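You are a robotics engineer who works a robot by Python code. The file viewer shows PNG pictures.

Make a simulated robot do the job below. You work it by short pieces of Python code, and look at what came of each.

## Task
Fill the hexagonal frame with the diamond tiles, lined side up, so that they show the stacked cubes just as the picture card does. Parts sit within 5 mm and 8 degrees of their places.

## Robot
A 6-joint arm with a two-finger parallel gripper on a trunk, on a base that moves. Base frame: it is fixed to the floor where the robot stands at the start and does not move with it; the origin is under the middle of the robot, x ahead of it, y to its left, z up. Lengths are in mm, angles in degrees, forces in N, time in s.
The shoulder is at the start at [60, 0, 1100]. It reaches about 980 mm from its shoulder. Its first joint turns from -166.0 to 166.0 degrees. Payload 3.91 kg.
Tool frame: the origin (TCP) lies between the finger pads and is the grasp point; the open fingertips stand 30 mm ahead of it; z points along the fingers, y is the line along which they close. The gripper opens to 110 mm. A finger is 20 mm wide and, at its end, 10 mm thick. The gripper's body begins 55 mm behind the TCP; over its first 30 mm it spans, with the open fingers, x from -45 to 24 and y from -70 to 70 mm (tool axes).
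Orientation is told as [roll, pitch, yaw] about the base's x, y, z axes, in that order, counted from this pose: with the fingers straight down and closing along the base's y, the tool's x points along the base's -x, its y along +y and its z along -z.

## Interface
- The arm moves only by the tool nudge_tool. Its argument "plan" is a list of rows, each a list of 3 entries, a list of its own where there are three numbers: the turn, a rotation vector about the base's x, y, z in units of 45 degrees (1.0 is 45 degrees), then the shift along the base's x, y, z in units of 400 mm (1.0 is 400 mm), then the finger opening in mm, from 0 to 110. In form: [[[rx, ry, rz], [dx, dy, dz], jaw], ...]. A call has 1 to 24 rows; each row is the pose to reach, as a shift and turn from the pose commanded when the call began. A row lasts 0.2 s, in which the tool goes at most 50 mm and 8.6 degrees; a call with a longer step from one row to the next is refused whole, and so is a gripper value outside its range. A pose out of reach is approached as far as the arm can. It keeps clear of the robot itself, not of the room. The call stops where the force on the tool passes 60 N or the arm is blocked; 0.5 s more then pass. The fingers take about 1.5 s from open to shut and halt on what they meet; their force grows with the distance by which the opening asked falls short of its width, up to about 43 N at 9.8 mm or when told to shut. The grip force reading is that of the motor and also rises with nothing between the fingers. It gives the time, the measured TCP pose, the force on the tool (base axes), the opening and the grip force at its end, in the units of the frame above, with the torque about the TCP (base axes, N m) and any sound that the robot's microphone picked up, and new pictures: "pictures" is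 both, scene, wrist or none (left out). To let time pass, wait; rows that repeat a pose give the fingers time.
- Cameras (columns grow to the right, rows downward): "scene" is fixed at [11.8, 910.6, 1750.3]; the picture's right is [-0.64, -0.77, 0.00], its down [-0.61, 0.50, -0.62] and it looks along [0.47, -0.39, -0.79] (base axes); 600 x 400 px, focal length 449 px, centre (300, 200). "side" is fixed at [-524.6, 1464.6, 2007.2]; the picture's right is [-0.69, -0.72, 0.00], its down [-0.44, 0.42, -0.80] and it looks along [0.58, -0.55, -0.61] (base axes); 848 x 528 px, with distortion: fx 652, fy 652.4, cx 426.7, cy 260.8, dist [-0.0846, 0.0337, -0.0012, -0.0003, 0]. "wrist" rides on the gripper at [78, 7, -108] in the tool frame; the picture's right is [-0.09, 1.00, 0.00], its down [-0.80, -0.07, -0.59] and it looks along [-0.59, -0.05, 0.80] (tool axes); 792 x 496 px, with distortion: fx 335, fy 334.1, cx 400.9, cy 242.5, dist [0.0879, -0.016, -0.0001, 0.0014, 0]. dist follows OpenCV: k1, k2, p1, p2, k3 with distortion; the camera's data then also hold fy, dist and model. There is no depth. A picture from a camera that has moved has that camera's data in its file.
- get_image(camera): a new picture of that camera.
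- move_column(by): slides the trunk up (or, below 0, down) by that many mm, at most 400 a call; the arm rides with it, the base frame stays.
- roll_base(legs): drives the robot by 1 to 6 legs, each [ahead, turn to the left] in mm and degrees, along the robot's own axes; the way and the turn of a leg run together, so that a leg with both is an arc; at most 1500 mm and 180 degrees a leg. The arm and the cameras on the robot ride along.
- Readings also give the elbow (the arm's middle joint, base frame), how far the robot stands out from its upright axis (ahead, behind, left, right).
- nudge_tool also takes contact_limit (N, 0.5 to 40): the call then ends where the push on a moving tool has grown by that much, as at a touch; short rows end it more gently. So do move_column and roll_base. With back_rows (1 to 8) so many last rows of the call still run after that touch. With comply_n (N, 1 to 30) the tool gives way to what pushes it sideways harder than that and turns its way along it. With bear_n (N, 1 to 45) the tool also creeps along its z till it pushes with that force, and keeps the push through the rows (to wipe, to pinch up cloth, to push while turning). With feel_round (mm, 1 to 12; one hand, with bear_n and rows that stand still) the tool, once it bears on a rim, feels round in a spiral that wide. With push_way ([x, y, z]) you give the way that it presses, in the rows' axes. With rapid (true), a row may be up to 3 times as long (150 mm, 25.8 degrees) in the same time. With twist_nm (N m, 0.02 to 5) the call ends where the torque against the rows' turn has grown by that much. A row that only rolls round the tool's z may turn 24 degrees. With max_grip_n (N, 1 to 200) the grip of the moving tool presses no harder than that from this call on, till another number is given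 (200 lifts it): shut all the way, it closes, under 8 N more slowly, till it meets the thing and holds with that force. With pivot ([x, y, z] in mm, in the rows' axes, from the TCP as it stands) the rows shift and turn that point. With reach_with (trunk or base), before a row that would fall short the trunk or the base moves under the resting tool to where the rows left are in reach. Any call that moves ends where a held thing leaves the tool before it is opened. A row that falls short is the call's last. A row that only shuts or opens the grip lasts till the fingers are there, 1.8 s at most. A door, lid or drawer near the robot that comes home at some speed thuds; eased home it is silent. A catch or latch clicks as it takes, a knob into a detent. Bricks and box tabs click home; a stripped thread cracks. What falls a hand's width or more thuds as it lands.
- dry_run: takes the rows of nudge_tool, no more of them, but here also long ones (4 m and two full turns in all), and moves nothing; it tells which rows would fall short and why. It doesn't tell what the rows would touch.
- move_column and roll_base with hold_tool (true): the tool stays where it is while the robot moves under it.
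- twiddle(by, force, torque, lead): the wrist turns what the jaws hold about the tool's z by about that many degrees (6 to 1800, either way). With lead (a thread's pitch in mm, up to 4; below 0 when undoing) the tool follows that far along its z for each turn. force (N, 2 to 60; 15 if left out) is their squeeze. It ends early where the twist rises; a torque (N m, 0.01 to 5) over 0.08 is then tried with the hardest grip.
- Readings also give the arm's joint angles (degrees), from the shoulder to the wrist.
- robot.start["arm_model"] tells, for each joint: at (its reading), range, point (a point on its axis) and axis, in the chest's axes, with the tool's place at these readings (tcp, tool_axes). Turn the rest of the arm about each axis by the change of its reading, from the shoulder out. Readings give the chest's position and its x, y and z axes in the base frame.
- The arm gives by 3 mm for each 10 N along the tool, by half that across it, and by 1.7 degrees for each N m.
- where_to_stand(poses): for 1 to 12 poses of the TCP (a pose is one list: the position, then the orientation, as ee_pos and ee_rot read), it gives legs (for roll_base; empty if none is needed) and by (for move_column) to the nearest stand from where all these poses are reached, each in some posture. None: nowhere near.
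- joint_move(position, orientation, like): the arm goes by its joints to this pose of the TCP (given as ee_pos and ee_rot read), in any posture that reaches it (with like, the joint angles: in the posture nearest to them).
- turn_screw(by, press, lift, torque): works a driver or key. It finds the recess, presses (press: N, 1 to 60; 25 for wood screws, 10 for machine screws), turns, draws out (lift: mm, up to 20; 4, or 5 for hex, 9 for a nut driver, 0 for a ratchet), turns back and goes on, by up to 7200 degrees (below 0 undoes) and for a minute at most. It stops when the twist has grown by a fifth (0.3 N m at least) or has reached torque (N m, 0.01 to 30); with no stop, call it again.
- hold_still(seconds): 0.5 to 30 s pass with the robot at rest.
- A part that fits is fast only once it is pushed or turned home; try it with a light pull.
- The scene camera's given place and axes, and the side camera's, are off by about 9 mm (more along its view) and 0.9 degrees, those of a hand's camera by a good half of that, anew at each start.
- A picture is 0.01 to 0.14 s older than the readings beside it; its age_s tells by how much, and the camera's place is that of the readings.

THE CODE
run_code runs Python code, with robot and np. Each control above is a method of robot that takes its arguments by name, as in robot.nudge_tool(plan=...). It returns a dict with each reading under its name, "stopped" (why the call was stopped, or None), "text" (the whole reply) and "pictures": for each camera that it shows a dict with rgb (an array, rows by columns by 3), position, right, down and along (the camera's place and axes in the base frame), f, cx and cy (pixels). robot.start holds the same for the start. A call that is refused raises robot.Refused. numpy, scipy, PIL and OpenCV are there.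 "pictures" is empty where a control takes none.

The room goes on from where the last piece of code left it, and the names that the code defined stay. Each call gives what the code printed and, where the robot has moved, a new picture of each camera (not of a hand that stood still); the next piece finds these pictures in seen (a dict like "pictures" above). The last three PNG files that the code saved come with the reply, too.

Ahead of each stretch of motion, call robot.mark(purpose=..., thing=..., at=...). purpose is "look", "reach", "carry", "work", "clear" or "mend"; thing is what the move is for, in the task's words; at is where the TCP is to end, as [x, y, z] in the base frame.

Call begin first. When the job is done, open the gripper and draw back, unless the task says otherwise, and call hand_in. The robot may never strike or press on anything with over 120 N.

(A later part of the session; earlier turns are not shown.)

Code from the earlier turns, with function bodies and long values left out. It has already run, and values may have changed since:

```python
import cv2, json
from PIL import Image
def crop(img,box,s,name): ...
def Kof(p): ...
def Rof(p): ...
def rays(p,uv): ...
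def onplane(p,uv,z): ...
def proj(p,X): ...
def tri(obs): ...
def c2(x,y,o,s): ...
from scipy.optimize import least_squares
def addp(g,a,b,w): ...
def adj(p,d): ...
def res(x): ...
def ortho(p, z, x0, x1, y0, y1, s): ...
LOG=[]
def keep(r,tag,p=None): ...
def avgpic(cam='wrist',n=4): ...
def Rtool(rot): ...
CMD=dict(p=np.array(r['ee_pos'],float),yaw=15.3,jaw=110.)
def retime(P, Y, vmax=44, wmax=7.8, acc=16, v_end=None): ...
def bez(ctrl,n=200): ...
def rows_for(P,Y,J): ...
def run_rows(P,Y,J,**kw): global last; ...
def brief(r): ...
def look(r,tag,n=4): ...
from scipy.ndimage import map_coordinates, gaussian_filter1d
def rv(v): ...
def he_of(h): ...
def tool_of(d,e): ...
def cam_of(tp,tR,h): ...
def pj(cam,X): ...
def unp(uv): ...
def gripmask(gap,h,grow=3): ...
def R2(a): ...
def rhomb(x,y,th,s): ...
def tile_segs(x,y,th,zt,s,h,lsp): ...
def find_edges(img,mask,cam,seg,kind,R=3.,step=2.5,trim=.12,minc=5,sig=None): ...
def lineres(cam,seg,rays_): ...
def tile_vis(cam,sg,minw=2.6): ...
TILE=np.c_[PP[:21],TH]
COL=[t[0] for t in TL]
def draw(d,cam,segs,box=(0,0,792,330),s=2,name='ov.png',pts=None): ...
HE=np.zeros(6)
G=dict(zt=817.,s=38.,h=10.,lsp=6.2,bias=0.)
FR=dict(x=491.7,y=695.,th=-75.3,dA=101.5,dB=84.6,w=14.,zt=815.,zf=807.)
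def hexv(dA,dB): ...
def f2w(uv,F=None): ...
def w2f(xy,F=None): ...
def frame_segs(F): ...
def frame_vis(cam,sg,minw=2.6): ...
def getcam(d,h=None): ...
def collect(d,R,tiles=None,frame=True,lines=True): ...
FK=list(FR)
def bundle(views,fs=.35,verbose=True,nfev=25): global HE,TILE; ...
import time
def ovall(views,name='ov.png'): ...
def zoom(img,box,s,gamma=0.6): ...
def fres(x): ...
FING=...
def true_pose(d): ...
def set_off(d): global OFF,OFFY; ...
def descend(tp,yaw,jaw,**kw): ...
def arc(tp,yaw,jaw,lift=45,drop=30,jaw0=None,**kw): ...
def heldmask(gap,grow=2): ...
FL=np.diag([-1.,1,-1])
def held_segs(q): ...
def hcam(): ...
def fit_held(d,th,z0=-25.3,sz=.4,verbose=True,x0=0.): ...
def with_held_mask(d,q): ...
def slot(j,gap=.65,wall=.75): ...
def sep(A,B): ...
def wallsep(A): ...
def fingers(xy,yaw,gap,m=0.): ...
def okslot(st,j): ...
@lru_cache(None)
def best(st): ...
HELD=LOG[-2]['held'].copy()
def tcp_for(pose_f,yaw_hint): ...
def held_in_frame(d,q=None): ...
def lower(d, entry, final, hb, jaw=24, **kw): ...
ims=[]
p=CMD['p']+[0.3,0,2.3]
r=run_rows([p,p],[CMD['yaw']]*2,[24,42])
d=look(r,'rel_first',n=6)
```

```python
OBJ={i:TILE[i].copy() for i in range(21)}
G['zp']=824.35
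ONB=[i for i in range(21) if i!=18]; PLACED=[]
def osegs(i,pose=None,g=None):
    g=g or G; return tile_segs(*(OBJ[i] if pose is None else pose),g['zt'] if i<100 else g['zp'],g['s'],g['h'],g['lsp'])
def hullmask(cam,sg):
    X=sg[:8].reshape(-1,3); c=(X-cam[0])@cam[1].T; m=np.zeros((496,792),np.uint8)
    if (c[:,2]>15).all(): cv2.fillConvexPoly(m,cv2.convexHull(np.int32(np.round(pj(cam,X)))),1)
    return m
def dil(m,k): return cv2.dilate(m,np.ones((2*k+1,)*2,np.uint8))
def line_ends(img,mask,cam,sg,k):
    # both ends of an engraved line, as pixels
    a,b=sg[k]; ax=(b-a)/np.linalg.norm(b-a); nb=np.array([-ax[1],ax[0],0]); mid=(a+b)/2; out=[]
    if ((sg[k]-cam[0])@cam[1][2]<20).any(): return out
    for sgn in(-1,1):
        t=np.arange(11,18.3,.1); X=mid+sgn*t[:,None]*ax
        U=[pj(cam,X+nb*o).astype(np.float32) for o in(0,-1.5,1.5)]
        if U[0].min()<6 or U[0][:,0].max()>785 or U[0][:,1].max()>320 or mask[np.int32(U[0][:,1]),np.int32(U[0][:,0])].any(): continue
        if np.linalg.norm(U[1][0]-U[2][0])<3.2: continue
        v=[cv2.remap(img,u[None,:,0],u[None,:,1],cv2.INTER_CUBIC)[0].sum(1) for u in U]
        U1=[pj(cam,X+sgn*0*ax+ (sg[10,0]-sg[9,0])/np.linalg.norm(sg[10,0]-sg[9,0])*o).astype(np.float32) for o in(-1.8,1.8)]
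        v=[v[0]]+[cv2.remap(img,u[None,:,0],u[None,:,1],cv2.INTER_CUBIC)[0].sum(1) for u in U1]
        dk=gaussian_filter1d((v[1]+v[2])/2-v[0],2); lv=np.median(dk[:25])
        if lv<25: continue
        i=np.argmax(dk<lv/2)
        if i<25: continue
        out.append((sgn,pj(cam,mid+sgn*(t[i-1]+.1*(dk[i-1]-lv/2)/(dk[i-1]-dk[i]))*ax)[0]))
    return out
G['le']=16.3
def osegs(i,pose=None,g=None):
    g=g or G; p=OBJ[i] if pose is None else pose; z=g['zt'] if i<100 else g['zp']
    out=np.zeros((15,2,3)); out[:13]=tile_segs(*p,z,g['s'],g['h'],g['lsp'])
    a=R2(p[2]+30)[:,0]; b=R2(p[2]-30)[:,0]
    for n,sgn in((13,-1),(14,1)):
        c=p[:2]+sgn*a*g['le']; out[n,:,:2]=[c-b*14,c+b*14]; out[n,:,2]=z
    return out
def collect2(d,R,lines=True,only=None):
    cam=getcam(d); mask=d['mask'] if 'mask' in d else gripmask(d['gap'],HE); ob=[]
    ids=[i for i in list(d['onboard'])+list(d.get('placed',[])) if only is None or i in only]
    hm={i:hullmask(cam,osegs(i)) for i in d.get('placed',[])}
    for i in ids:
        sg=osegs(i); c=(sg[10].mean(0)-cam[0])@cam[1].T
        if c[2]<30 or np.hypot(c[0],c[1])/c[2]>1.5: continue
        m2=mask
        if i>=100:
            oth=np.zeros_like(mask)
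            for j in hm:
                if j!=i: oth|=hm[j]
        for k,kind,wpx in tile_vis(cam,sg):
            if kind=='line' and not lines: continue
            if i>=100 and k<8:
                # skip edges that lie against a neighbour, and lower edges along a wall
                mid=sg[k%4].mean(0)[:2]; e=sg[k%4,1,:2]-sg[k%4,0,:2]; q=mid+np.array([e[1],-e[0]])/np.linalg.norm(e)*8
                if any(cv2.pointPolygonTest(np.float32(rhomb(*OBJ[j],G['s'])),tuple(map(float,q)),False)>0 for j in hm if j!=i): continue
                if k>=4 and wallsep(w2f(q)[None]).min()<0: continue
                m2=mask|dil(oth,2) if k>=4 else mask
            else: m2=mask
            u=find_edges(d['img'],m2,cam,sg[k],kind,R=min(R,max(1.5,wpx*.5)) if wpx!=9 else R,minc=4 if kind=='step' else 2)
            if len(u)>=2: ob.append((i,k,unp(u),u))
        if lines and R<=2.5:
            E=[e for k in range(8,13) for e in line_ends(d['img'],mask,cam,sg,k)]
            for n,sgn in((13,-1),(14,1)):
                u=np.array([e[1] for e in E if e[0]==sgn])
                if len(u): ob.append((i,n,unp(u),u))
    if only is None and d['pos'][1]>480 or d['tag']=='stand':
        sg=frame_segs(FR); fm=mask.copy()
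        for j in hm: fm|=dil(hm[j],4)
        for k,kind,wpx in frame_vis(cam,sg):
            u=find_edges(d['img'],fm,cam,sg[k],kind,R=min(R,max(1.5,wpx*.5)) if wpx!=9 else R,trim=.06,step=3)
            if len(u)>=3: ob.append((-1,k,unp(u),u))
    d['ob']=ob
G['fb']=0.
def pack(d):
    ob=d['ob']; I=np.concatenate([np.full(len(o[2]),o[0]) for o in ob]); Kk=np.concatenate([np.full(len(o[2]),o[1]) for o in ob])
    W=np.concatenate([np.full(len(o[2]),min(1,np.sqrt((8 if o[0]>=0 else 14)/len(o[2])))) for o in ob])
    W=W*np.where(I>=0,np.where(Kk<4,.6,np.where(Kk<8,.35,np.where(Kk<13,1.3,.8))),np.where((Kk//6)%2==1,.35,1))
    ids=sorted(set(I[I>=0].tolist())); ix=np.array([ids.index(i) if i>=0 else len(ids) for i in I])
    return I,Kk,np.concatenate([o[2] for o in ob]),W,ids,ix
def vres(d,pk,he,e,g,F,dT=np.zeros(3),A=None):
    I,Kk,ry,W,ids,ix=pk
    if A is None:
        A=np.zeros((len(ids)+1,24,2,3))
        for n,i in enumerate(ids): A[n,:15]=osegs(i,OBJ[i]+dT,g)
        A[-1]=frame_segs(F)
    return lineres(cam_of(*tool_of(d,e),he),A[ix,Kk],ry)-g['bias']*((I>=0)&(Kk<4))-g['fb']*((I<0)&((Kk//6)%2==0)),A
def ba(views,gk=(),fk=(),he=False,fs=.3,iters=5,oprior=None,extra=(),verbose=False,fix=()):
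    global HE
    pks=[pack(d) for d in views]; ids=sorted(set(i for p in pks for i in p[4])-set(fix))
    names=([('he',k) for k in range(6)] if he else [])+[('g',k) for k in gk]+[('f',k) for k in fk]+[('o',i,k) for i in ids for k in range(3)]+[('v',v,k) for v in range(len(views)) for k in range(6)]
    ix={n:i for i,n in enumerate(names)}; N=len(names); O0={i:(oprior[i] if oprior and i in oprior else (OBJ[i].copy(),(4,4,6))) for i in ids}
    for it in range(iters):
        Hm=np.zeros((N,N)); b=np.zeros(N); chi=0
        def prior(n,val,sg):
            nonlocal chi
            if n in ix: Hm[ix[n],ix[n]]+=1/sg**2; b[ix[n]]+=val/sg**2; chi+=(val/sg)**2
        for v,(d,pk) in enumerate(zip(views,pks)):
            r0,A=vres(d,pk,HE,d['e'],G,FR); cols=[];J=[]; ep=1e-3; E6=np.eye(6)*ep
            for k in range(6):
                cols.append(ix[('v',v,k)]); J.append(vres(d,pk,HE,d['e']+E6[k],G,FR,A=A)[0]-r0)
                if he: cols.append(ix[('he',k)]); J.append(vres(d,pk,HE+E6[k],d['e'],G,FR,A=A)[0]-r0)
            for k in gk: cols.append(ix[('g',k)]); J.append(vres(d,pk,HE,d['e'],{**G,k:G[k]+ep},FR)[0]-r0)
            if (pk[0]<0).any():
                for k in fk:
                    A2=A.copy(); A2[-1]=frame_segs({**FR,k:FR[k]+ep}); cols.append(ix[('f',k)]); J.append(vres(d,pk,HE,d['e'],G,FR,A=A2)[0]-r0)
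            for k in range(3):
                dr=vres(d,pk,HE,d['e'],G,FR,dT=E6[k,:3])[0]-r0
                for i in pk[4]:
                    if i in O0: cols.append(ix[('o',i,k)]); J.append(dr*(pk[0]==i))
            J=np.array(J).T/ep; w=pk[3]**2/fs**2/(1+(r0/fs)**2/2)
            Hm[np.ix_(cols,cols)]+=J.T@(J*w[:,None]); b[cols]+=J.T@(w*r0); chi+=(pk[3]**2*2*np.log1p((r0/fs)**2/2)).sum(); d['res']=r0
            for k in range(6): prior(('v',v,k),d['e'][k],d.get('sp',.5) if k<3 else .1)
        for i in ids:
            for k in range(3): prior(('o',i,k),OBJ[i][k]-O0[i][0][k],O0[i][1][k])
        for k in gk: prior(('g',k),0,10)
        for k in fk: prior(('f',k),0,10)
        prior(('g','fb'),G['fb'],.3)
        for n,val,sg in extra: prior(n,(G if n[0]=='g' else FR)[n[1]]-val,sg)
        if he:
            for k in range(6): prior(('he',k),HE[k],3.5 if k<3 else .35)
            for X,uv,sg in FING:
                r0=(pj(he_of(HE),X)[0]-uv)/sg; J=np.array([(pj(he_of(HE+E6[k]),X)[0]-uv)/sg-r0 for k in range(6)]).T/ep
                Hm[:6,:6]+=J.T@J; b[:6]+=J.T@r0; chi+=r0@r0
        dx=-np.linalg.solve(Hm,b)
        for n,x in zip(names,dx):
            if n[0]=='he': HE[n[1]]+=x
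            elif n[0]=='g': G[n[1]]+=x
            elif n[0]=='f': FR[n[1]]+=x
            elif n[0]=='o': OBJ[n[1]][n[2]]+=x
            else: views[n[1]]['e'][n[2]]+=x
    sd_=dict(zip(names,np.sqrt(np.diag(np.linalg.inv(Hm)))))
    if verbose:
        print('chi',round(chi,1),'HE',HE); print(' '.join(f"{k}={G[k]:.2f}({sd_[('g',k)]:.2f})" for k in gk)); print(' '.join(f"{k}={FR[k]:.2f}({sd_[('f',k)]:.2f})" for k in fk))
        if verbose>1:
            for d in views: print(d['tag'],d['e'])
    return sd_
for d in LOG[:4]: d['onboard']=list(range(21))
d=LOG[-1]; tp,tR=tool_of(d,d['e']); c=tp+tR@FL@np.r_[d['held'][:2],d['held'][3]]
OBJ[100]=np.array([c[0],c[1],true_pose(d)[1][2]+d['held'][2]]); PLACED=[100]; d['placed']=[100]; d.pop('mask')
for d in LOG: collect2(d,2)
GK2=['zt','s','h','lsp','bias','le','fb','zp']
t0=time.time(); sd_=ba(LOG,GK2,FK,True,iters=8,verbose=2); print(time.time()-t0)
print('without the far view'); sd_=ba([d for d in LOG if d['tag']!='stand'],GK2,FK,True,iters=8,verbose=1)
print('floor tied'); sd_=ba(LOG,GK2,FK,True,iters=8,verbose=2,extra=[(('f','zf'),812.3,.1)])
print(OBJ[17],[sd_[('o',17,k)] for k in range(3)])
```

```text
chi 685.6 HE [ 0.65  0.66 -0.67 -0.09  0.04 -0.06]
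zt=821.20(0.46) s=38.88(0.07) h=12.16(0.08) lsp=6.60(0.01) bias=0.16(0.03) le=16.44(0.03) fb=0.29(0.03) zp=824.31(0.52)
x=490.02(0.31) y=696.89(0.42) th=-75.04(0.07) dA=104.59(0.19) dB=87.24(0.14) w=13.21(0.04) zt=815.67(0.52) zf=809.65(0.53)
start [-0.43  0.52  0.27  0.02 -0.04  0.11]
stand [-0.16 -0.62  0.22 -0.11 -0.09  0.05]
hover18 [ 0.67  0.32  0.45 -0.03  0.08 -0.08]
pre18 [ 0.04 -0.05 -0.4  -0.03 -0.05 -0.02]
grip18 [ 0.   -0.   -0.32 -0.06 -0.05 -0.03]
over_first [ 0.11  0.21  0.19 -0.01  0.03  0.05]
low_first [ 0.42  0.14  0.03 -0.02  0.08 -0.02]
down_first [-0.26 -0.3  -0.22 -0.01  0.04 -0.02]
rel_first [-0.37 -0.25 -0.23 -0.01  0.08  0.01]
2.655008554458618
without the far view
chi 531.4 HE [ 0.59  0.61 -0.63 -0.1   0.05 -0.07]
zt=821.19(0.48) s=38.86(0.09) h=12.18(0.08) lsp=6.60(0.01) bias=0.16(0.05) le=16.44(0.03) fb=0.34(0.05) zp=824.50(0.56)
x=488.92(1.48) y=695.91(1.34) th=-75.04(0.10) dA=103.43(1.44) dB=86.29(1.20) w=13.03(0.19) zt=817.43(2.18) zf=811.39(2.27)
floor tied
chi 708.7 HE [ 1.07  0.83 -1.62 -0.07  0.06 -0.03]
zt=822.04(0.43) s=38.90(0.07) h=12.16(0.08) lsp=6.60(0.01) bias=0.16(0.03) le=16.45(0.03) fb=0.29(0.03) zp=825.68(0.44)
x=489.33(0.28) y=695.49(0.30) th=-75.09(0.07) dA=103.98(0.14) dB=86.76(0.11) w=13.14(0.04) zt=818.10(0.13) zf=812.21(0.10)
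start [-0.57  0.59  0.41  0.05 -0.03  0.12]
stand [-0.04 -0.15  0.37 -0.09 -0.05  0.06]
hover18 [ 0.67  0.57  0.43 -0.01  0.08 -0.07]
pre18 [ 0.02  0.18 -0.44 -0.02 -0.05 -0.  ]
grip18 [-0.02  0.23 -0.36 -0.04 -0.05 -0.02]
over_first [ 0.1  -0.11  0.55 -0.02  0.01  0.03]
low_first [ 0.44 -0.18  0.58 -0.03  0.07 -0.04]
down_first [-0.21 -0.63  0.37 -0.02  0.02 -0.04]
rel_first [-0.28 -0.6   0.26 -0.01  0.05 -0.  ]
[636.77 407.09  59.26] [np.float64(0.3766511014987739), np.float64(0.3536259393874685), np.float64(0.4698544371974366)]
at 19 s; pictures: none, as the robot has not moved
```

```python
LOG[1]['ob']=[o for o in LOG[1]['ob'] if o[0]>=0]
sd_=ba(LOG,GK2,FK,True,iters=8,verbose=1,extra=[(('f','zf'),812.25,.1)])
print(OBJ[17],w2f(OBJ[100][:2]),OBJ[100][2]-FR['th'],wallsep(w2f(rhomb(*OBJ[100],G['s']))))
set_off(LOG[-1]); print(OFF,OFFY)
def snap(r,tag,held=None,n=3):
    d=look(r,tag,n=n); d['img']=d['pic']['f32']; d['e']=np.zeros(6); d['onboard']=list(ONB) if d['pos'][1]<520 else []; d['placed']=list(PLACED) if d['pos'][1]>=480 else []
    if held is not None: with_held_mask(d,held)
    return d
def reach(i,g,depth=4.0,jaw=45):
    # g: the tile's long diagonal in the hand (+30 or -30)
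    x,y,th=OBJ[i]; yaw=th-g; az=np.degrees(np.arctan2(y-211,x-121))
    cands=[yaw+180*k for k in range(-2,3) if abs(yaw+180*k-az)<125]
    yaw=min(cands,key=lambda a:abs(a-CMD['yaw'])+abs(a-NEXTYAW))
    tp=[x,y,G['zt']+30-depth]
    robot.mark(purpose='reach',thing={'W':'white','O':'orange','B':'blue'}[COL[i]]+' diamond tile',at=[float(a) for a in tp])
    r=arc2(tp,yaw,jaw,jaw0=CMD['jaw']); brief(r); return r
def arc2(tp,yaw,jaw,jaw0=None,top=893,up=16,down=20,**kw):
    p0=CMD['p']; p1=np.array(tp,float)+OFF
    a=np.array([p0[0],p0[1],top]); b=np.array([p1[0],p1[1],top]); dd=b-a; L=np.linalg.norm(dd); u=dd/L; rr=min(75,L*.45)
    up0=p0+[0,0,up]; dn=p1+[0,0,down]
    P=np.vstack([np.linspace(p0,up0,20)[:-1],bez([up0,a,a+u*rr],80)[:-1],np.linspace(a+u*rr,b-u*rr,100)[:-1],bez([b-u*rr,b,dn],80)[:-1],np.linspace(dn,p1,20)])
    s=np.r_[0,np.cumsum(np.linalg.norm(np.diff(P,axis=0),axis=1))]; t=np.clip((s-up-4)/(s[-1]-up-down-14),0,1); t=.6*t+.4*(3*t*t-2*t**3)
    Y=CMD['yaw']+(yaw+OFFY-CMD['yaw'])*t
    P,Y=retime2(P,Y); J=[jaw]*len(P)
    if jaw0 is not None: J=[jaw0 if np.linalg.norm(p-p0)<25 else jaw for p in P]
    if len(P)>24:
        r=run_rows(P[:len(P)-24],Y[:len(P)-24],J[:len(P)-24],**kw); P,Y,J=P[-24:],Y[-24:],J[-24:]
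        if r['stopped']: return r
    return run_rows(P,Y,J,**kw)
def retime2(P,Y,vmax=47,wmax=8.2,a0=14,a1=9):
    ds=np.maximum(np.linalg.norm(np.diff(P,axis=0),axis=1),np.abs(np.diff(Y))*vmax/wmax)+1e-9
    s=np.r_[0,np.cumsum(ds)]; L=s[-1]; ss=np.linspace(0,L,1200)
    v=np.minimum(vmax,np.minimum(np.sqrt(2*a0*ss+1e-6),np.sqrt(2*a1*(L-ss)+1e-6)))
    t=np.r_[0,np.cumsum(np.diff(ss)/((v[1:]+v[:-1])/2))]
    n=max(1,int(np.ceil(t[-1]))); sr=np.interp(np.arange(1,n+1)/n*t[-1],t,ss)
    return np.c_[[np.interp(sr,s,P[:,k]) for k in range(3)]].T,np.interp(sr,s,Y)
def locate(d,Rs=(4,2.5,2),op=None):
    O={i:(OBJ[i].copy(),op or ((.6,.6,1.2) if i>=100 or i in KNOWN else (3,3,5))) for i in list(d['onboard'])+list(d['placed'])}
    for R in Rs:
        collect2(d,R,lines=R<3); sd_=ba([d],fs=R/3 if R>2.5 else .3,iters=4,oprior=O)
    return sd_
def tile_in_hand(d,i):
    tp,tR=tool_of(d,d['e']); Rh=tR@FL; z=G['zt'] if i<100 else G['zp']
    c=Rh.T@(np.r_[OBJ[i][:2],z]-tp); ax=Rh.T@np.r_[R2(OBJ[i][2])[:,0],0]; n=Rh.T@[0,0,1]
    return np.array([c[0],c[1],(np.degrees(np.arctan2(ax[1],ax[0]))+90)%180-90,c[2],-np.degrees(n[1]),np.degrees(n[0])])
def show(d,box=(0,0,792,330),s=2,name='ov.png'):
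    ids=set(o[0] for o in d['ob'] if o[0]>=0)
    draw(d,getcam(d),[x for i in ids for x in osegs(i)[:4]],box=box,s=s,name=name,pts=np.concatenate([o[3] for o in d['ob']]))
KNOWN={18,19,20,15,14,9,17}
NEXTYAW=75
r=reach(17,30); d=snap(r,'pre17'); locate(d); print(tile_in_hand(d,17),d['e']); show(d)
```

```text
chi 676.5 HE [ 0.66  0.65 -0.68 -0.08  0.04 -0.08]
zt=821.27(0.46) s=38.86(0.08) h=12.15(0.08) lsp=6.60(0.01) bias=0.16(0.03) le=16.44(0.03) fb=0.34(0.05) zp=824.63(0.51)
x=488.40(0.37) y=695.42(0.35) th=-75.03(0.10) dA=102.93(0.26) dB=85.88(0.22) w=12.97(0.05) zt=818.27(0.13) zf=812.25(0.10)
[636.97 406.76  59.29] [ -1.21 -77.92] 180.03556805056235 [ 70.48 137.12 135.93  68.07   0.95   2.17]
[0.06 0.3  0.58] -0.295131207497505
t 21.8 pos [637.9, 406.2, 846.6] rot [0.0, 0.3, 29.2] cmd [637.03 407.05 847.85] 28.99 F [0.1, 0.5, 0.5] gap 45.4 gf 0.1 None
[  1.68   0.53  30.3  -26.25  -0.    -0.23] [-0.89 -0.28  0.92  0.03 -0.06 -0.01]
at 22 s; pictures: scene, wrist, side, ov.png
```

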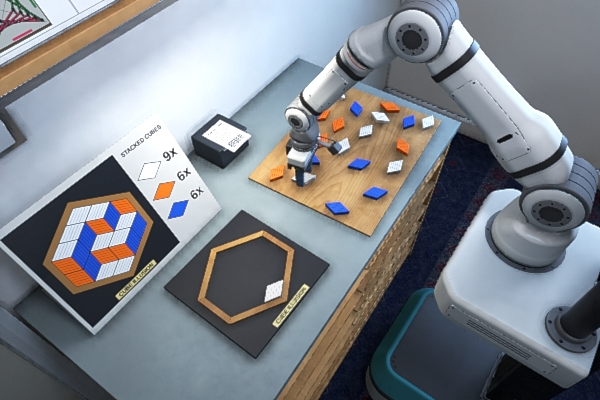

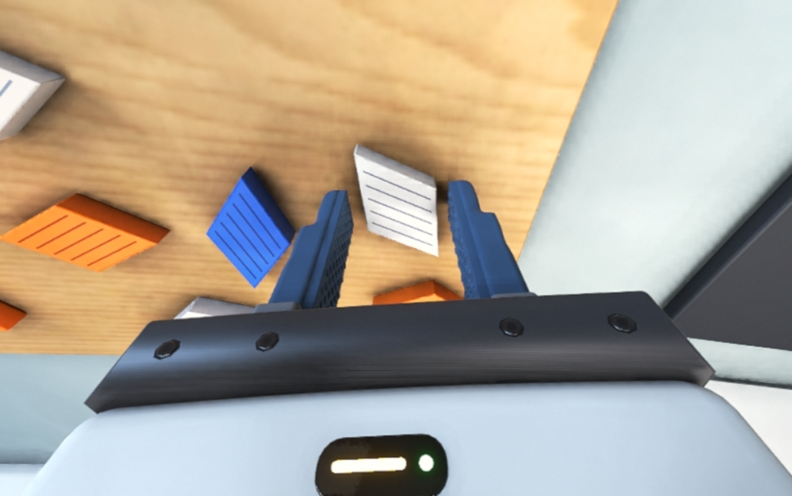

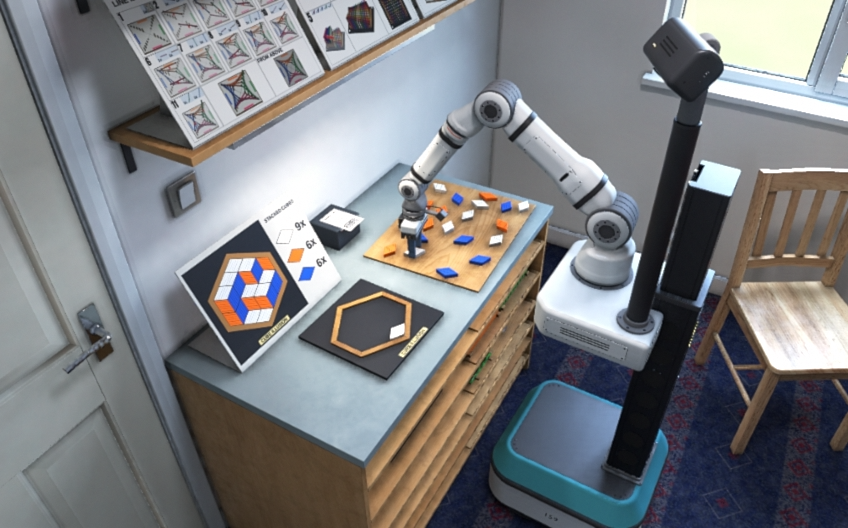

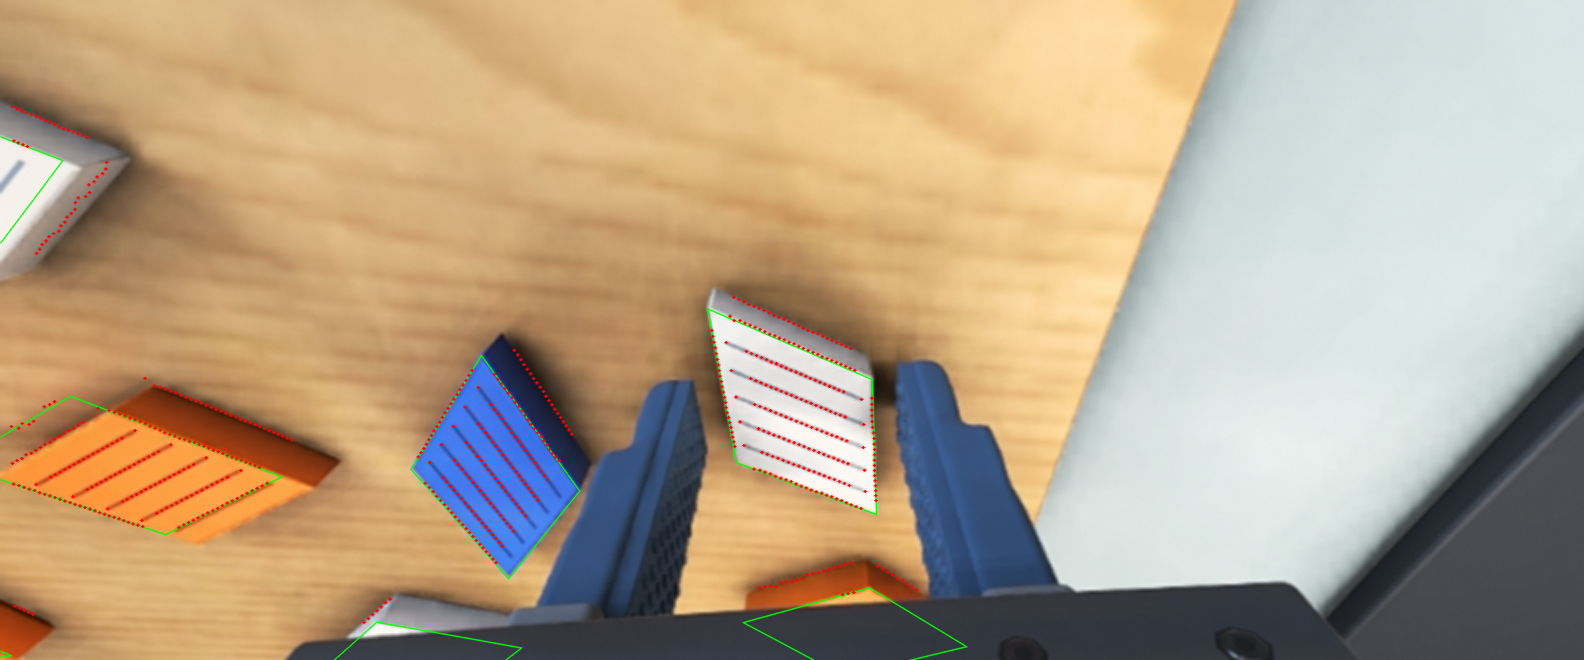

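```python
def coarse(d,i,rng=7,rth=9):
    cam=getcam(d); mask=d['mask'] if 'mask' in d else gripmask(d['gap'],HE); sg=osegs(i)
    c=(sg[10].mean(0)-cam[0])@cam[1].T
    if c[2]<30 or np.hypot(c[0],c[1])/c[2]>1.5: return None
    if 'gx' not in d:
        b=cv2.GaussianBlur(d['img'],(0,0),1.3); d['gx']=cv2.Sobel(b,-1,1,0)/8; d['gy']=cv2.Sobel(b,-1,0,1)/8
    ks=[k for k,kind,w in tile_vis(cam,sg,1.) if k<8]; t=np.linspace(.1,.9,9)[:,None]
    D=np.array([[a,b,0] for a in np.arange(-rng,rng+.1,.7) for b in np.arange(-rng,rng+.1,.7)]); res=[]
    for dth in np.arange(-rth,rth+.1,1.5):
        s2=osegs(i,OBJ[i]+[0,0,dth]); X=np.concatenate([s2[k,0]*(1-t)+s2[k,1]*t for k in ks]); T=np.concatenate([np.tile(s2[k,1]-s2[k,0],(9,1)) for k in ks])
        u0=pj(cam,X); tg=pj(cam,X+T*1e-3)-u0; tg/=np.linalg.norm(tg,axis=1,keepdims=True)
        ok=(u0[:,0]>12)&(u0[:,0]<780)&(u0[:,1]>12)&(u0[:,1]<330); ok[ok]=mask[np.int32(u0[ok,1]),np.int32(u0[ok,0])]==0
        if dth==-rth: ok0=ok
        if ok0.mean()<.6: return None
        U=pj(cam,(X[ok0][None]+D[:,None]).reshape(-1,3)).reshape(len(D),-1,2).astype(np.float32); tg=tg[ok0]
        g=cv2.remap(d['gx'],U[...,0],U[...,1],1)*tg[None,:,1,None]-cv2.remap(d['gy'],U[...,0],U[...,1],1)*tg[None,:,0,None]
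        s_=np.sqrt(np.linalg.norm(g,axis=2)).mean(1); j=s_.argmax(); res.append((s_[j],D[j,0],D[j,1],dth))
    return np.array(max(res)[1:])
def locate_board(d,main=None):
    good=[]
    for i in d['onboard']:
        o=coarse(d,i)
        if o is not None: OBJ[i]=OBJ[i]+o; good.append(i); 
    d['onboard']=good; O={i:(OBJ[i].copy(),(3,3,4)) for i in good}
    for R in (2.5,2):
        collect2(d,R); sd_=ba([d],iters=4,oprior=O)
    return good,sd_
d=LOG[-1]; d['e'][:]=0; old={i:OBJ[i].copy() for i in OBJ}
good,sd_=locate_board(d); print({i:OBJ[i]-old[i] for i in good}); print(tile_in_hand(d,17),d['e']); show(d,name='ov0.png')
def held_fit(d,q0):
    # the pads square the tile up; its depth and tilt are known from the pick
    cam=hcam(); m=heldmask(d['gap']); q=q0.copy()
    for R in (2.5,2):
        sg=np.zeros((15,2,3)); ob=[]
        def segs(q):
            s_=osegs(0,np.array([0,0,q[2]]),{**G,'zt':0}); return (s_.reshape(-1,3)@rv([q[4],q[5],0]).T+[q[0],q[1],q[3]]).reshape(-1,2,3)
        sg=segs(q)
        for k,kind,wpx in tile_vis(cam,sg):
            if 4<=k<8: continue
            u=find_edges(d['img'],m,cam,sg[k],kind,R=min(R,max(1.5,wpx*.5)) if wpx!=9 else R,minc=3 if kind=='step' else 2,step=1.5,trim=.06)
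            if len(u)>=3: ob.append((k,u))
        E=[e for k in range(8,13) for e in line_ends(d['img'],m,cam,sg,k)]
        for n,sgn in((13,-1),(14,1)):
            u=np.array([e[1] for e in E if e[0]==sgn])
            if len(u): ob.append((n,u))
        Kk=np.concatenate([np.full(len(u),k) for k,u in ob]); U=np.concatenate([u for k,u in ob]); ry=unp(U)
        W=np.concatenate([np.full(len(u),min(1,np.sqrt(8/len(u)))*(.4 if k<8 else 1.3 if k<13 else .8)) for k,u in ob])
        def fun(x):
            rr=(lineres(cam,segs(x)[Kk],ry)-G['bias']*(Kk<4))/.3; rr=np.sign(rr)*np.sqrt(2*np.log1p(rr*rr/2))
            return np.r_[rr*W,(x-q0)/[1.5,.2,.3,.25,.3,.3]]
        q=least_squares(fun,q).x
    d['held']=q; d['heldpts']=U; d['heldres']=np.median(np.abs(lineres(cam,segs(q)[Kk],ry)))
    return q
def grip(i):
    global HELD
    d=LOG[-1]; q=tile_in_hand(d,i); set_off(d)
    assert abs(q[0])<4 and abs(q[1])<3 and -27.3<q[3]<-23.5 and abs(abs(q[2])-30)<5,q
    r=run_rows([CMD['p']],[CMD['yaw']],[24],max_grip_n=15); brief(r)
    assert 31<r['finger_gap']<35
    ONB.remove(i); q[1]=0; q[2]=30*np.sign(q[2])
    d=snap(r,f'grip{i}',q); d['onboard']=[]; HELD=held_fit(d,q); print('held',HELD,d['heldres'])
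grip(17)
xy,yaw=tcp_for(slot(1,.4,.5)+[0,1.5,0],75)
robot.mark(purpose='carry',thing='white diamond tile',at=[float(xy[0]),float(xy[1]),851])
r=arc2([*xy,880],yaw,24,down=2,top=900); brief(r)
d=snap(r,'over1',HELD,n=5); locate(d); print(held_fit(d,HELD)); print(d['e']); show(d)
```

```text
{11: array([2.22, 6.55, 0.13]), 13: array([ 1.  ,  0.19, -0.05]), 17: array([0.91, 0.32, 0.01])}
[  1.8    0.51  30.3  -26.46   0.04  -0.25] [-0.1   0.02  1.14 -0.01 -0.07 -0.  ]
t 23.2 pos [636.9, 407.2, 848.0] rot [0.0, 0.3, 29.2] cmd [637.03 407.05 847.85] 28.99 F [-0.1, 0.4, 2.1] gap 33.5 gf 12.5 None
held [  1.14  -0.01  30.03 -26.54   0.02  -0.16] 0.0490271912592417
t 26.3 pos [422.9, 711.7, 880.7] rot [0.2, 0.1, 74.8] cmd [422.49 713.08 880.11] 74.74 F [-0.1, 0.0, -1.1] gap 33.5 gf 12.4 None
[  1.14  -0.03  30.01 -26.57   0.02  -0.1 ]
[-0.93  0.59 -1.19 -0.13 -0.05  0.02]
at 26 s; pictures: scene, wrist, side, ov0.png, ov.png
```

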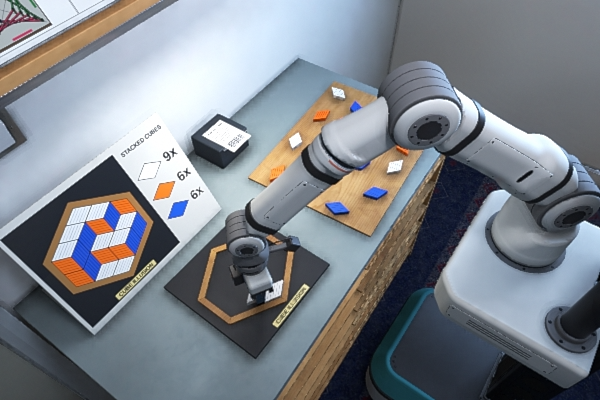

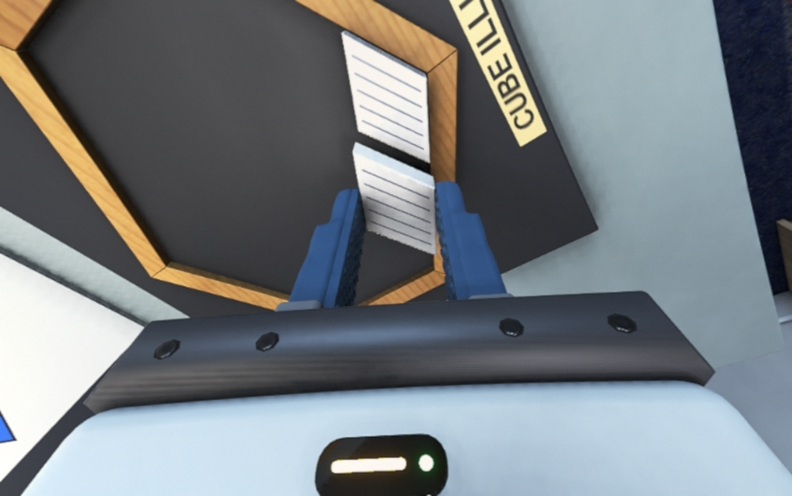

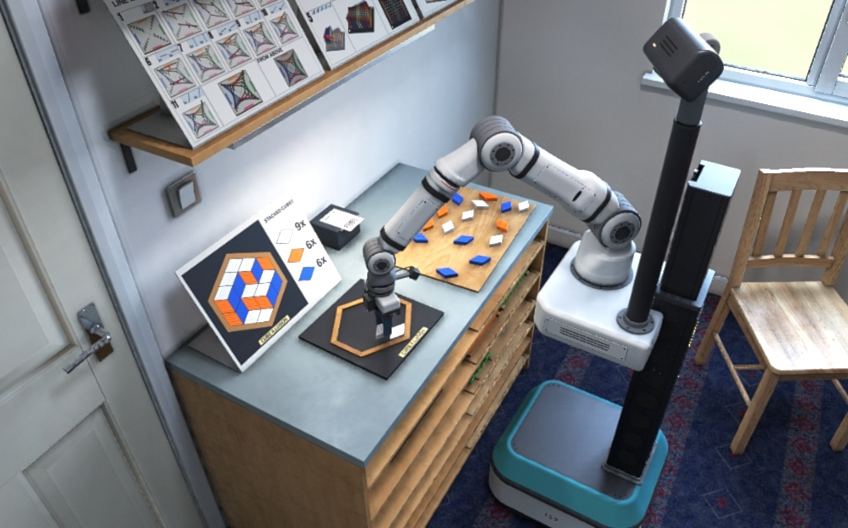

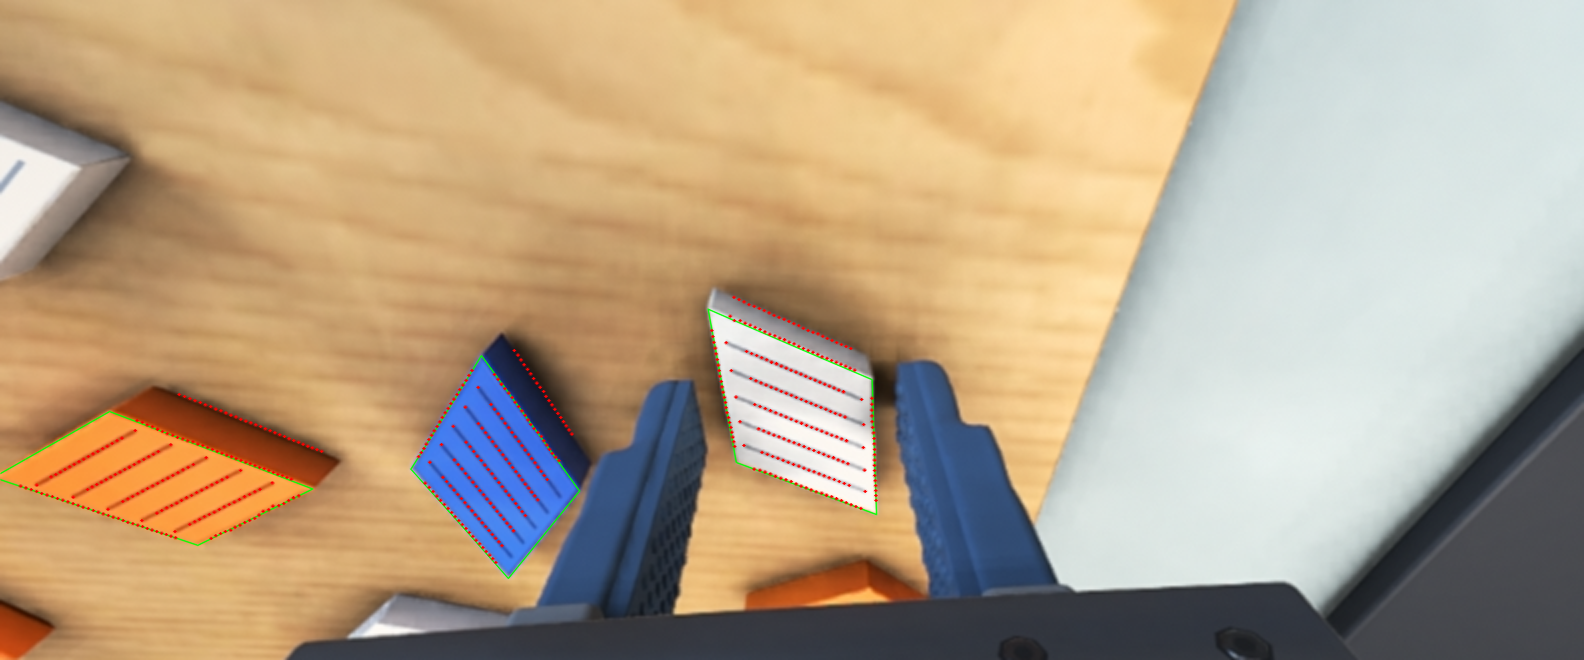

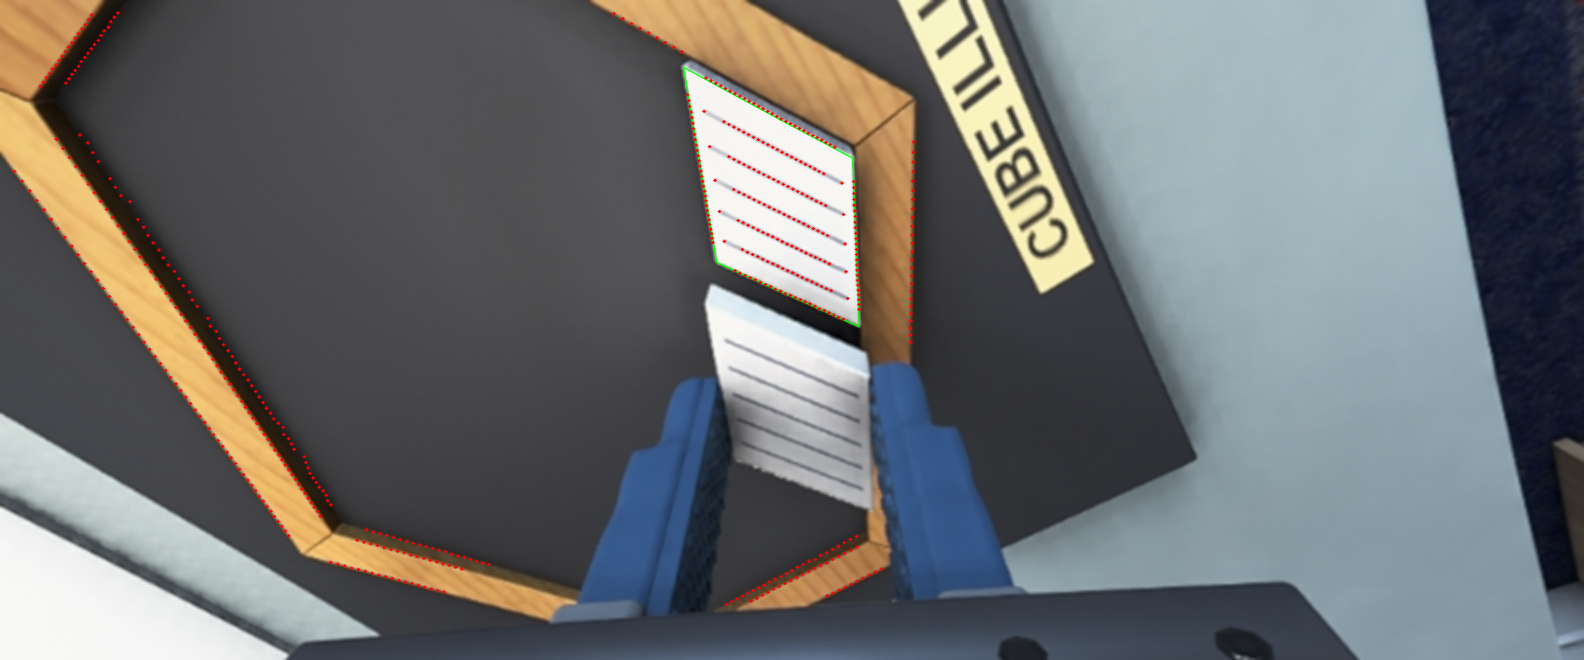

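```python
for d in LOG:
    d.setdefault('read',d['pos'].copy())
    if 'cmd' in d: print(d['tag'],d['cmd']-d['read'],d['cmd']-true_pose(d)[0],round(d['cyaw']-d['rot'][2],2))
OFF0=np.mean([d['cmd']-d['read'] for d in LOG if 'cmd' in d and d['tag']!='down_first'],0); print(OFF0)
def blend(d):
    if 'cmd' in d and d['tag']!='down_first':
        new=.65*(d['cmd']-OFF0)+.35*d['read']; d['e'][:3]+=d['pos']-new; d['pos']=new; d['sp']=.35
    else: d['sp']=.7
for d in LOG: blend(d)
V=[d for d in LOG if d.get('ob')]
for d in V[:3]:
    collect2(d,2); d['ob']=[o for o in d['ob'] if o[0]>=0]
print([d['tag'] for d in V])
sd_=ba(V,GK2,FK,True,iters=8,verbose=2)
print(wallsep(w2f(rhomb(*OBJ[100],G['s']))))
sd_=ba(V,GK2,FK,True,iters=8,verbose=1,extra=[(('f','zf'),G['zp']-12.1,.1)])
print(wallsep(w2f(rhomb(*OBJ[100],G['s']))))
```

```text
hover18 [1.2 1.6 0.3] [ 0.62  1.32 -0.11] -0.4
pre18 [ 0.71  0.76 -0.27] [0.76 0.85 0.14] 0.02
grip18 [ 0.51  0.86 -0.77] [ 0.6   0.9  -0.44] 0.02
over_first [0.49 0.53 0.39] [0.37 0.27 0.56] 0.02
low_first [0.38 0.66 0.56] [-0.04  0.46  0.39] -0.17
down_first [-0.66  0.18 -2.23] [-0.43  0.43 -2.27] -0.29
rel_first [-0.26  0.08  0.57] [0.06 0.3  0.58] -0.29
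pre17 [-0.87  0.85  1.25] [-0.78  0.84  0.11] -0.21
grip17 [ 0.13 -0.15 -0.15] [ 0.13 -0.15 -0.15] -0.21
over1 [-0.41  1.38 -0.59] [0.52 0.79 0.6 ] -0.06
[0.21 0.73 0.14]
['start', 'stand', 'hover18', 'pre18', 'grip18', 'over_first', 'low_first', 'down_first', 'rel_first', 'pre17', 'over1']
chi 776.6 HE [ 0.64  0.77 -0.69 -0.08  0.05 -0.02]
zt=820.71(0.41) s=38.93(0.08) h=12.22(0.07) lsp=6.61(0.01) bias=0.16(0.03) le=16.46(0.03) fb=0.31(0.04) zp=824.67(0.44)
x=490.07(0.34) y=696.48(0.34) th=-75.09(0.09) dA=104.59(0.27) dB=87.24(0.22) w=13.20(0.05) zt=816.03(0.53) zf=809.97(0.55)
start [-0.53  0.46  0.32  0.02 -0.05  0.11]
stand [-0.02 -0.45  0.26 -0.07 -0.11  0.06]
hover18 [ 0.37 -0.01  0.12 -0.01  0.07 -0.07]
pre18 [ 0.06  0.18 -0.43 -0.02 -0.06 -0.  ]
grip18 [ 0.15  0.16 -0.03 -0.04 -0.05 -0.02]
over_first [-0.02  0.04  0.3  -0.01  0.03  0.04]
low_first [ 0.37 -0.11  0.06 -0.03  0.09 -0.04]
down_first [-0.19 -0.61  0.07 -0.01  0.05 -0.03]
rel_first [-0.01 -0.17 -0.16  0.01  0.1   0.01]
pre17 [-0.49 -0.32  0.2  -0.02 -0.03 -0.02]
over1 [-0.29  0.39 -0.22 -0.12 -0.03 -0.  ]
[ 71.09 139.65 139.46  70.66   1.04   1.28]
chi 796.1 HE [ 0.88  0.84 -1.31 -0.06  0.06 -0.02]
zt=821.73(0.33) s=38.82(0.07) h=12.22(0.07) lsp=6.59(0.01) bias=0.17(0.03) le=16.42(0.03) fb=0.30(0.04) zp=826.25(0.26)
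x=489.02(0.26) y=695.44(0.25) th=-75.09(0.09) dA=103.62(0.17) dB=86.44(0.15) w=13.09(0.04) zt=818.41(0.12) zf=812.49(0.10)
[ 70.44 138.2  137.8   69.57   0.96   1.43]
at 26 s; pictures: none, as the robot has not moved
```

```python
sd_=ba(V,GK2,FK,True,iters=10,verbose=1)
def orth(d,z,x0,x1,y0,y1,s):
    xs=np.arange(x1,x0,-1/s); ys=np.arange(y1,y0,-1/s); X,Y=np.meshgrid(xs,ys,indexing='ij')
    uv=pj(getcam(d),np.c_[X.ravel(),Y.ravel(),np.full(X.size,z)]).astype(np.float32).reshape(*X.shape,2)
    return cv2.remap(d['img'],uv[...,0],uv[...,1],cv2.INTER_CUBIC)
def hp(a): a=a[...,2]; return cv2.GaussianBlur(a,(0,0),1.5)-cv2.GaussianBlur(a,(0,0),6)
T={d['tag']:d for d in LOG}
for a,b,box in(('hover18','pre18',(520,560,215,300)),('stand','pre18',(520,560,215,300)),('start','hover18',(515,555,215,290)),('pre17','pre18',(575,600,375,420))):
    zs=np.arange(802,813,1.); c=[np.corrcoef(hp(orth(T[a],z,*box,2))[10:-10,10:-10].ravel(),hp(orth(T[b],z,*box,2))[10:-10,10:-10].ravel())[0,1] for z in zs]
    print(a,b,zs[np.argmax(c)],np.array(c))
ims=[zoom(T['pre18']['img'],(0,90,110,200),7,.6),zoom(T['pre17']['img'],(0,40,110,150),7,.6)]
ims2=[zoom(T['pre17']['img'],(70,175,180,285),7,.6),zoom(T['hover18']['img'],(60,50,170,160),7,.6)]
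Image.fromarray(np.vstack([np.hstack(ims),np.hstack(ims2)])).save('f.png')
```

```text
chi 776.2 HE [ 0.64  0.78 -0.7  -0.08  0.05 -0.02]
zt=820.75(0.41) s=38.93(0.08) h=12.22(0.07) lsp=6.61(0.01) bias=0.16(0.03) le=16.46(0.03) fb=0.31(0.04) zp=824.70(0.44)
x=490.05(0.34) y=696.46(0.34) th=-75.10(0.09) dA=104.57(0.27) dB=87.22(0.22) w=13.20(0.05) zt=816.06(0.53) zf=810.01(0.55)
hover18 pre18 806.0 [0.96 0.96 0.97 0.97 0.97 0.97 0.97 0.97 0.96 0.95 0.94]
stand pre18 807.0 [0.83 0.88 0.92 0.95 0.96 0.96 0.95 0.93 0.9  0.86 0.82]
start hover18 807.0 [-0.34 -0.05  0.31  0.65  0.88  0.95  0.82  0.55  0.2  -0.15 -0.43]
pre17 pre18 807.0 [-0.11 -0.08 -0.03  0.03  0.09  0.12  0.11  0.06 -0.03 -0.12 -0.19]
at 26 s; pictures: f.png
```

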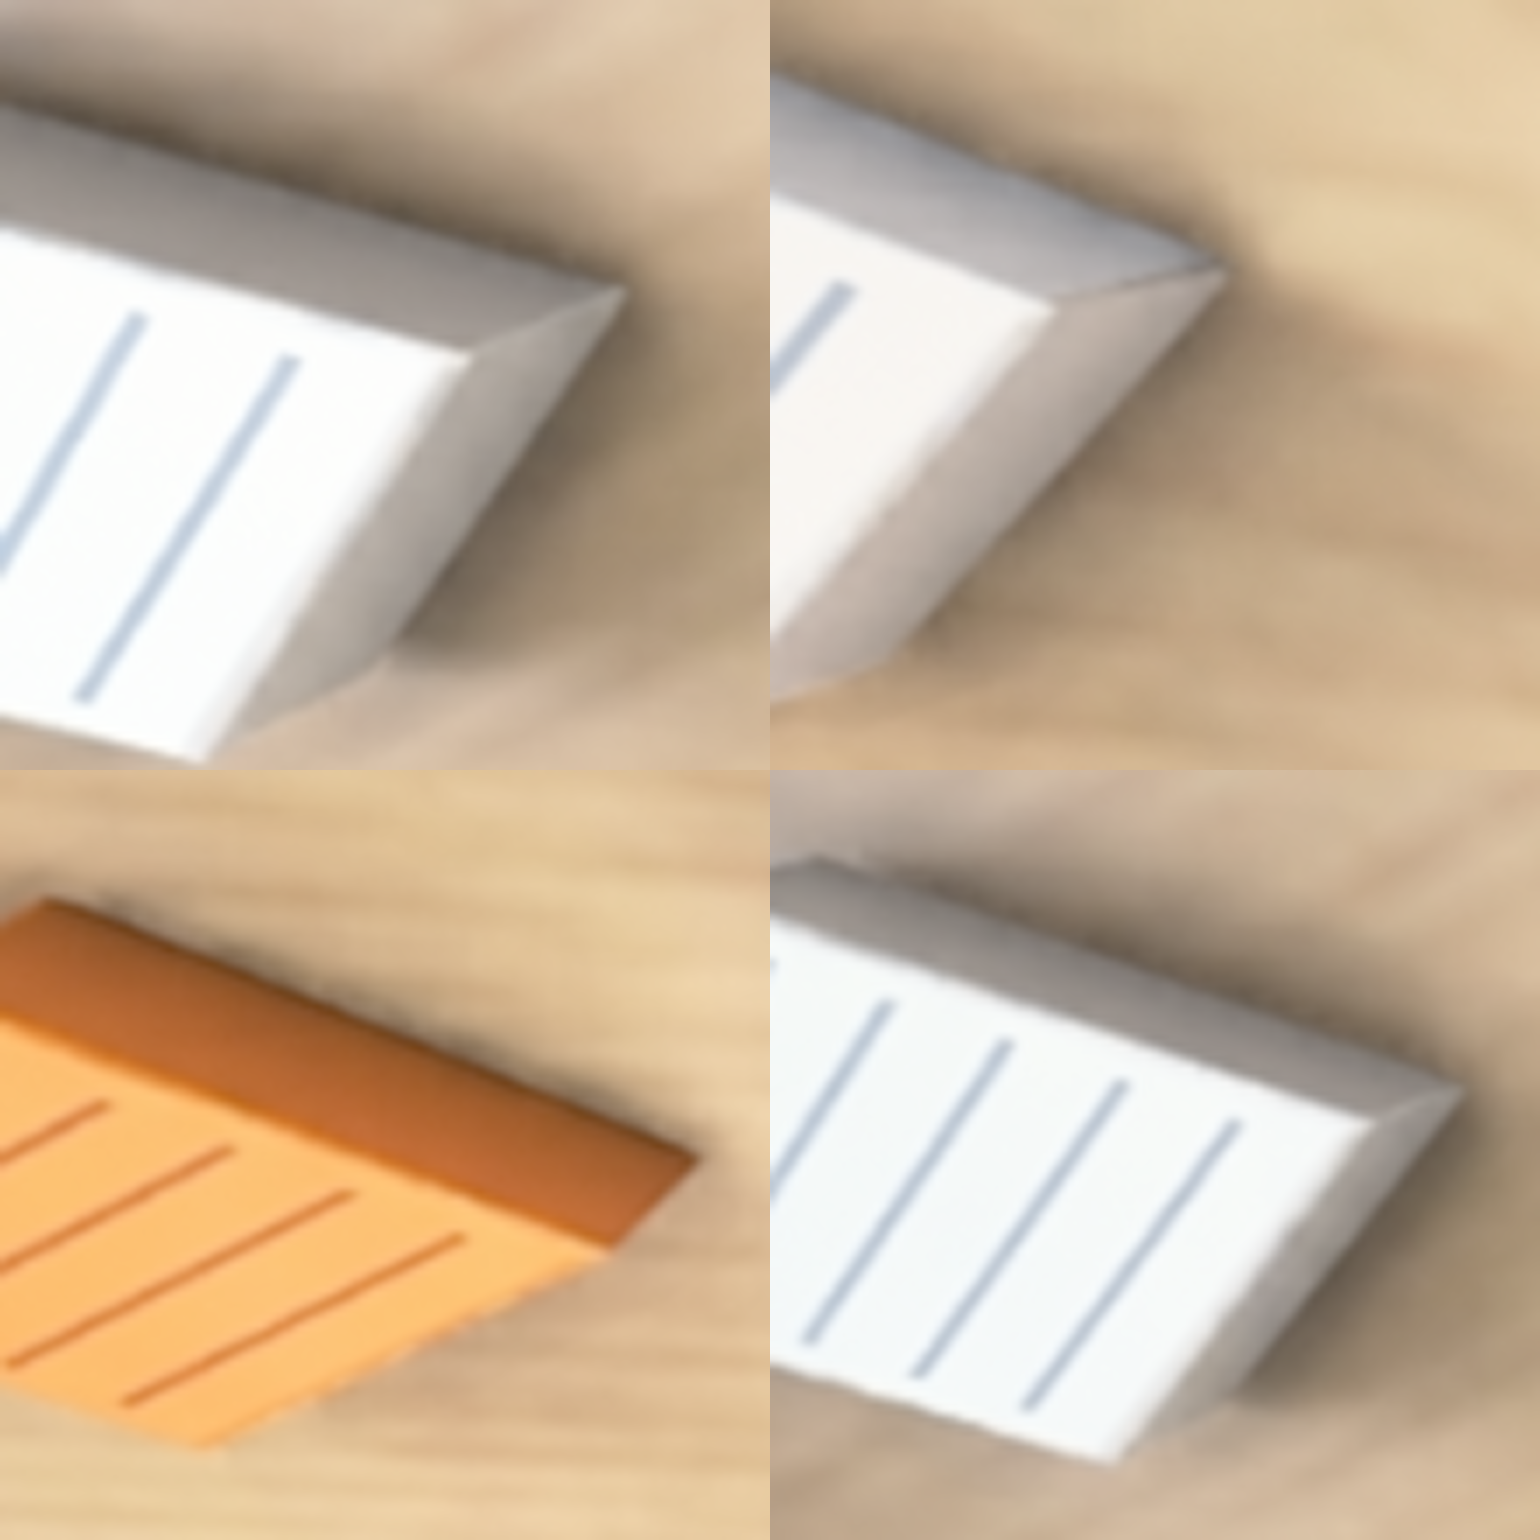

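```python
GAP,WALL=.5,.85
def tslot(j): return slot(j,GAP,WALL)
def fpose(i): return np.r_[w2f(OBJ[i][:2]),OBJ[i][2]-FR['th']]
def clear_of(pose):
    A=rhomb(*pose,G['s']); s_=[sep(A,rhomb(*fpose(i),G['s'])) for i in PLACED if np.linalg.norm(fpose(i)[:2]-pose[:2])<75]
    return min(s_+[9]),wallsep(A).min()
def entry_for(final,want=1.5):
    bestv=None
    for a in np.arange(-3,3.01,.15):
        for b in np.arange(-1.5,3.01,.15):
            c,w=clear_of(final+[a,b,0]); v=min(c,w+.15,want)-.12*np.hypot(a,b)
            if bestv is None or v>bestv[0]: bestv=(v,a,b,c,w)
    return final+[bestv[1],bestv[2],0],bestv[3:]
def held_in_frame(d,q=None):
    q=HELD if q is None else q
    tp,tR=tool_of(d,d['e']); Rh=tR@FL; Rq=Rh@rv([q[4],q[5],0])
    top=tp+Rh@np.array([q[0],q[1],q[3]]); c=top+Rq@[0,0,-7]; ax=Rq@np.r_[R2(q[2])[:,0],0]
    return np.r_[w2f(c[:2]),np.degrees(np.arctan2(ax[1],ax[0]))-FR['th']], top[2]-G['zp']
def rel_height(final,yawf):
    free=not any(sep(f_,rhomb(*fpose(i),G['s']))<.3 for f_ in fingers(final[:2]-R2(yawf)@HELD[:2],yawf,41,.3) for i in PLACED)
    return 0.25 if free else 30+HELD[3]+.9
def snap(r,tag,held=None,n=3):
    d=look(r,tag,n=n); d['img']=d['pic']['f32']; d['e']=np.zeros(6); d['read']=d['pos'].copy(); blend(d); d['e'][:]=0; d['F']=np.array(r['ft_force'])
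    if np.linalg.norm(d['F'])>3: d['pos']=d['read'].copy(); d['sp']=.8
    d['onboard']=list(ONB) if d['pos'][1]<520 else []; d['placed']=list(PLACED) if d['pos'][1]>=520 else []
    if held is not None: with_held_mask(d,held)
    return d
def perr(a,b): e=a-b; e[2]=(e[2]+90)%180-90; return e
def setdown(j,final=None):
    d=LOG[-1]; final=tslot(j) if final is None else final; entry,cl=entry_for(final); cur,h0=held_in_frame(d)
    hb=rel_height(final,final[2]-HELD[2]); print('from',perr(cur,final),round(h0,2),'entry',entry-final,np.array(cl),'final clear',np.array(clear_of(final)),'hb',round(hb,2))
    r=lower(d,entry,final,hb); brief(r)
    d=snap(r,f'down{j}',HELD); locate(d,(2.5,2)); q=held_fit(d,HELD); cur,h0=held_in_frame(d,q)
    print('at',perr(cur,final),round(h0,2),'clear',np.array(clear_of(cur)),'held',q-HELD,'e',d['e'])
    return perr(cur,final),h0-hb,r
err,dh,r=setdown(1); show(LOG[-1],box=(250,30,550,300),s=4)
```

```text
from [ 0.32 -0.46 -0.08] 28.76 entry [-0.6   1.35  0.  ] [1.52 1.72] final clear [0.05 0.85] hb 0.25
t 27.5 pos [423.6, 713.7, 851.9] rot [0.2, 0.0, 74.7] cmd [422.85 713.51 851.6 ] 74.81 F [0.3, -0.3, 0.8] gap 33.5 gf 12.8 None
at [-0.62  0.77 -0.21] 0.45 clear [1.03 1.17] held [ 0.04 -0.   -0.1  -0.11  0.    0.13] e [ 0.15  0.54  0.19 -0.11 -0.02  0.06]
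at 27 s; pictures: scene, wrist, side, ov.png
```

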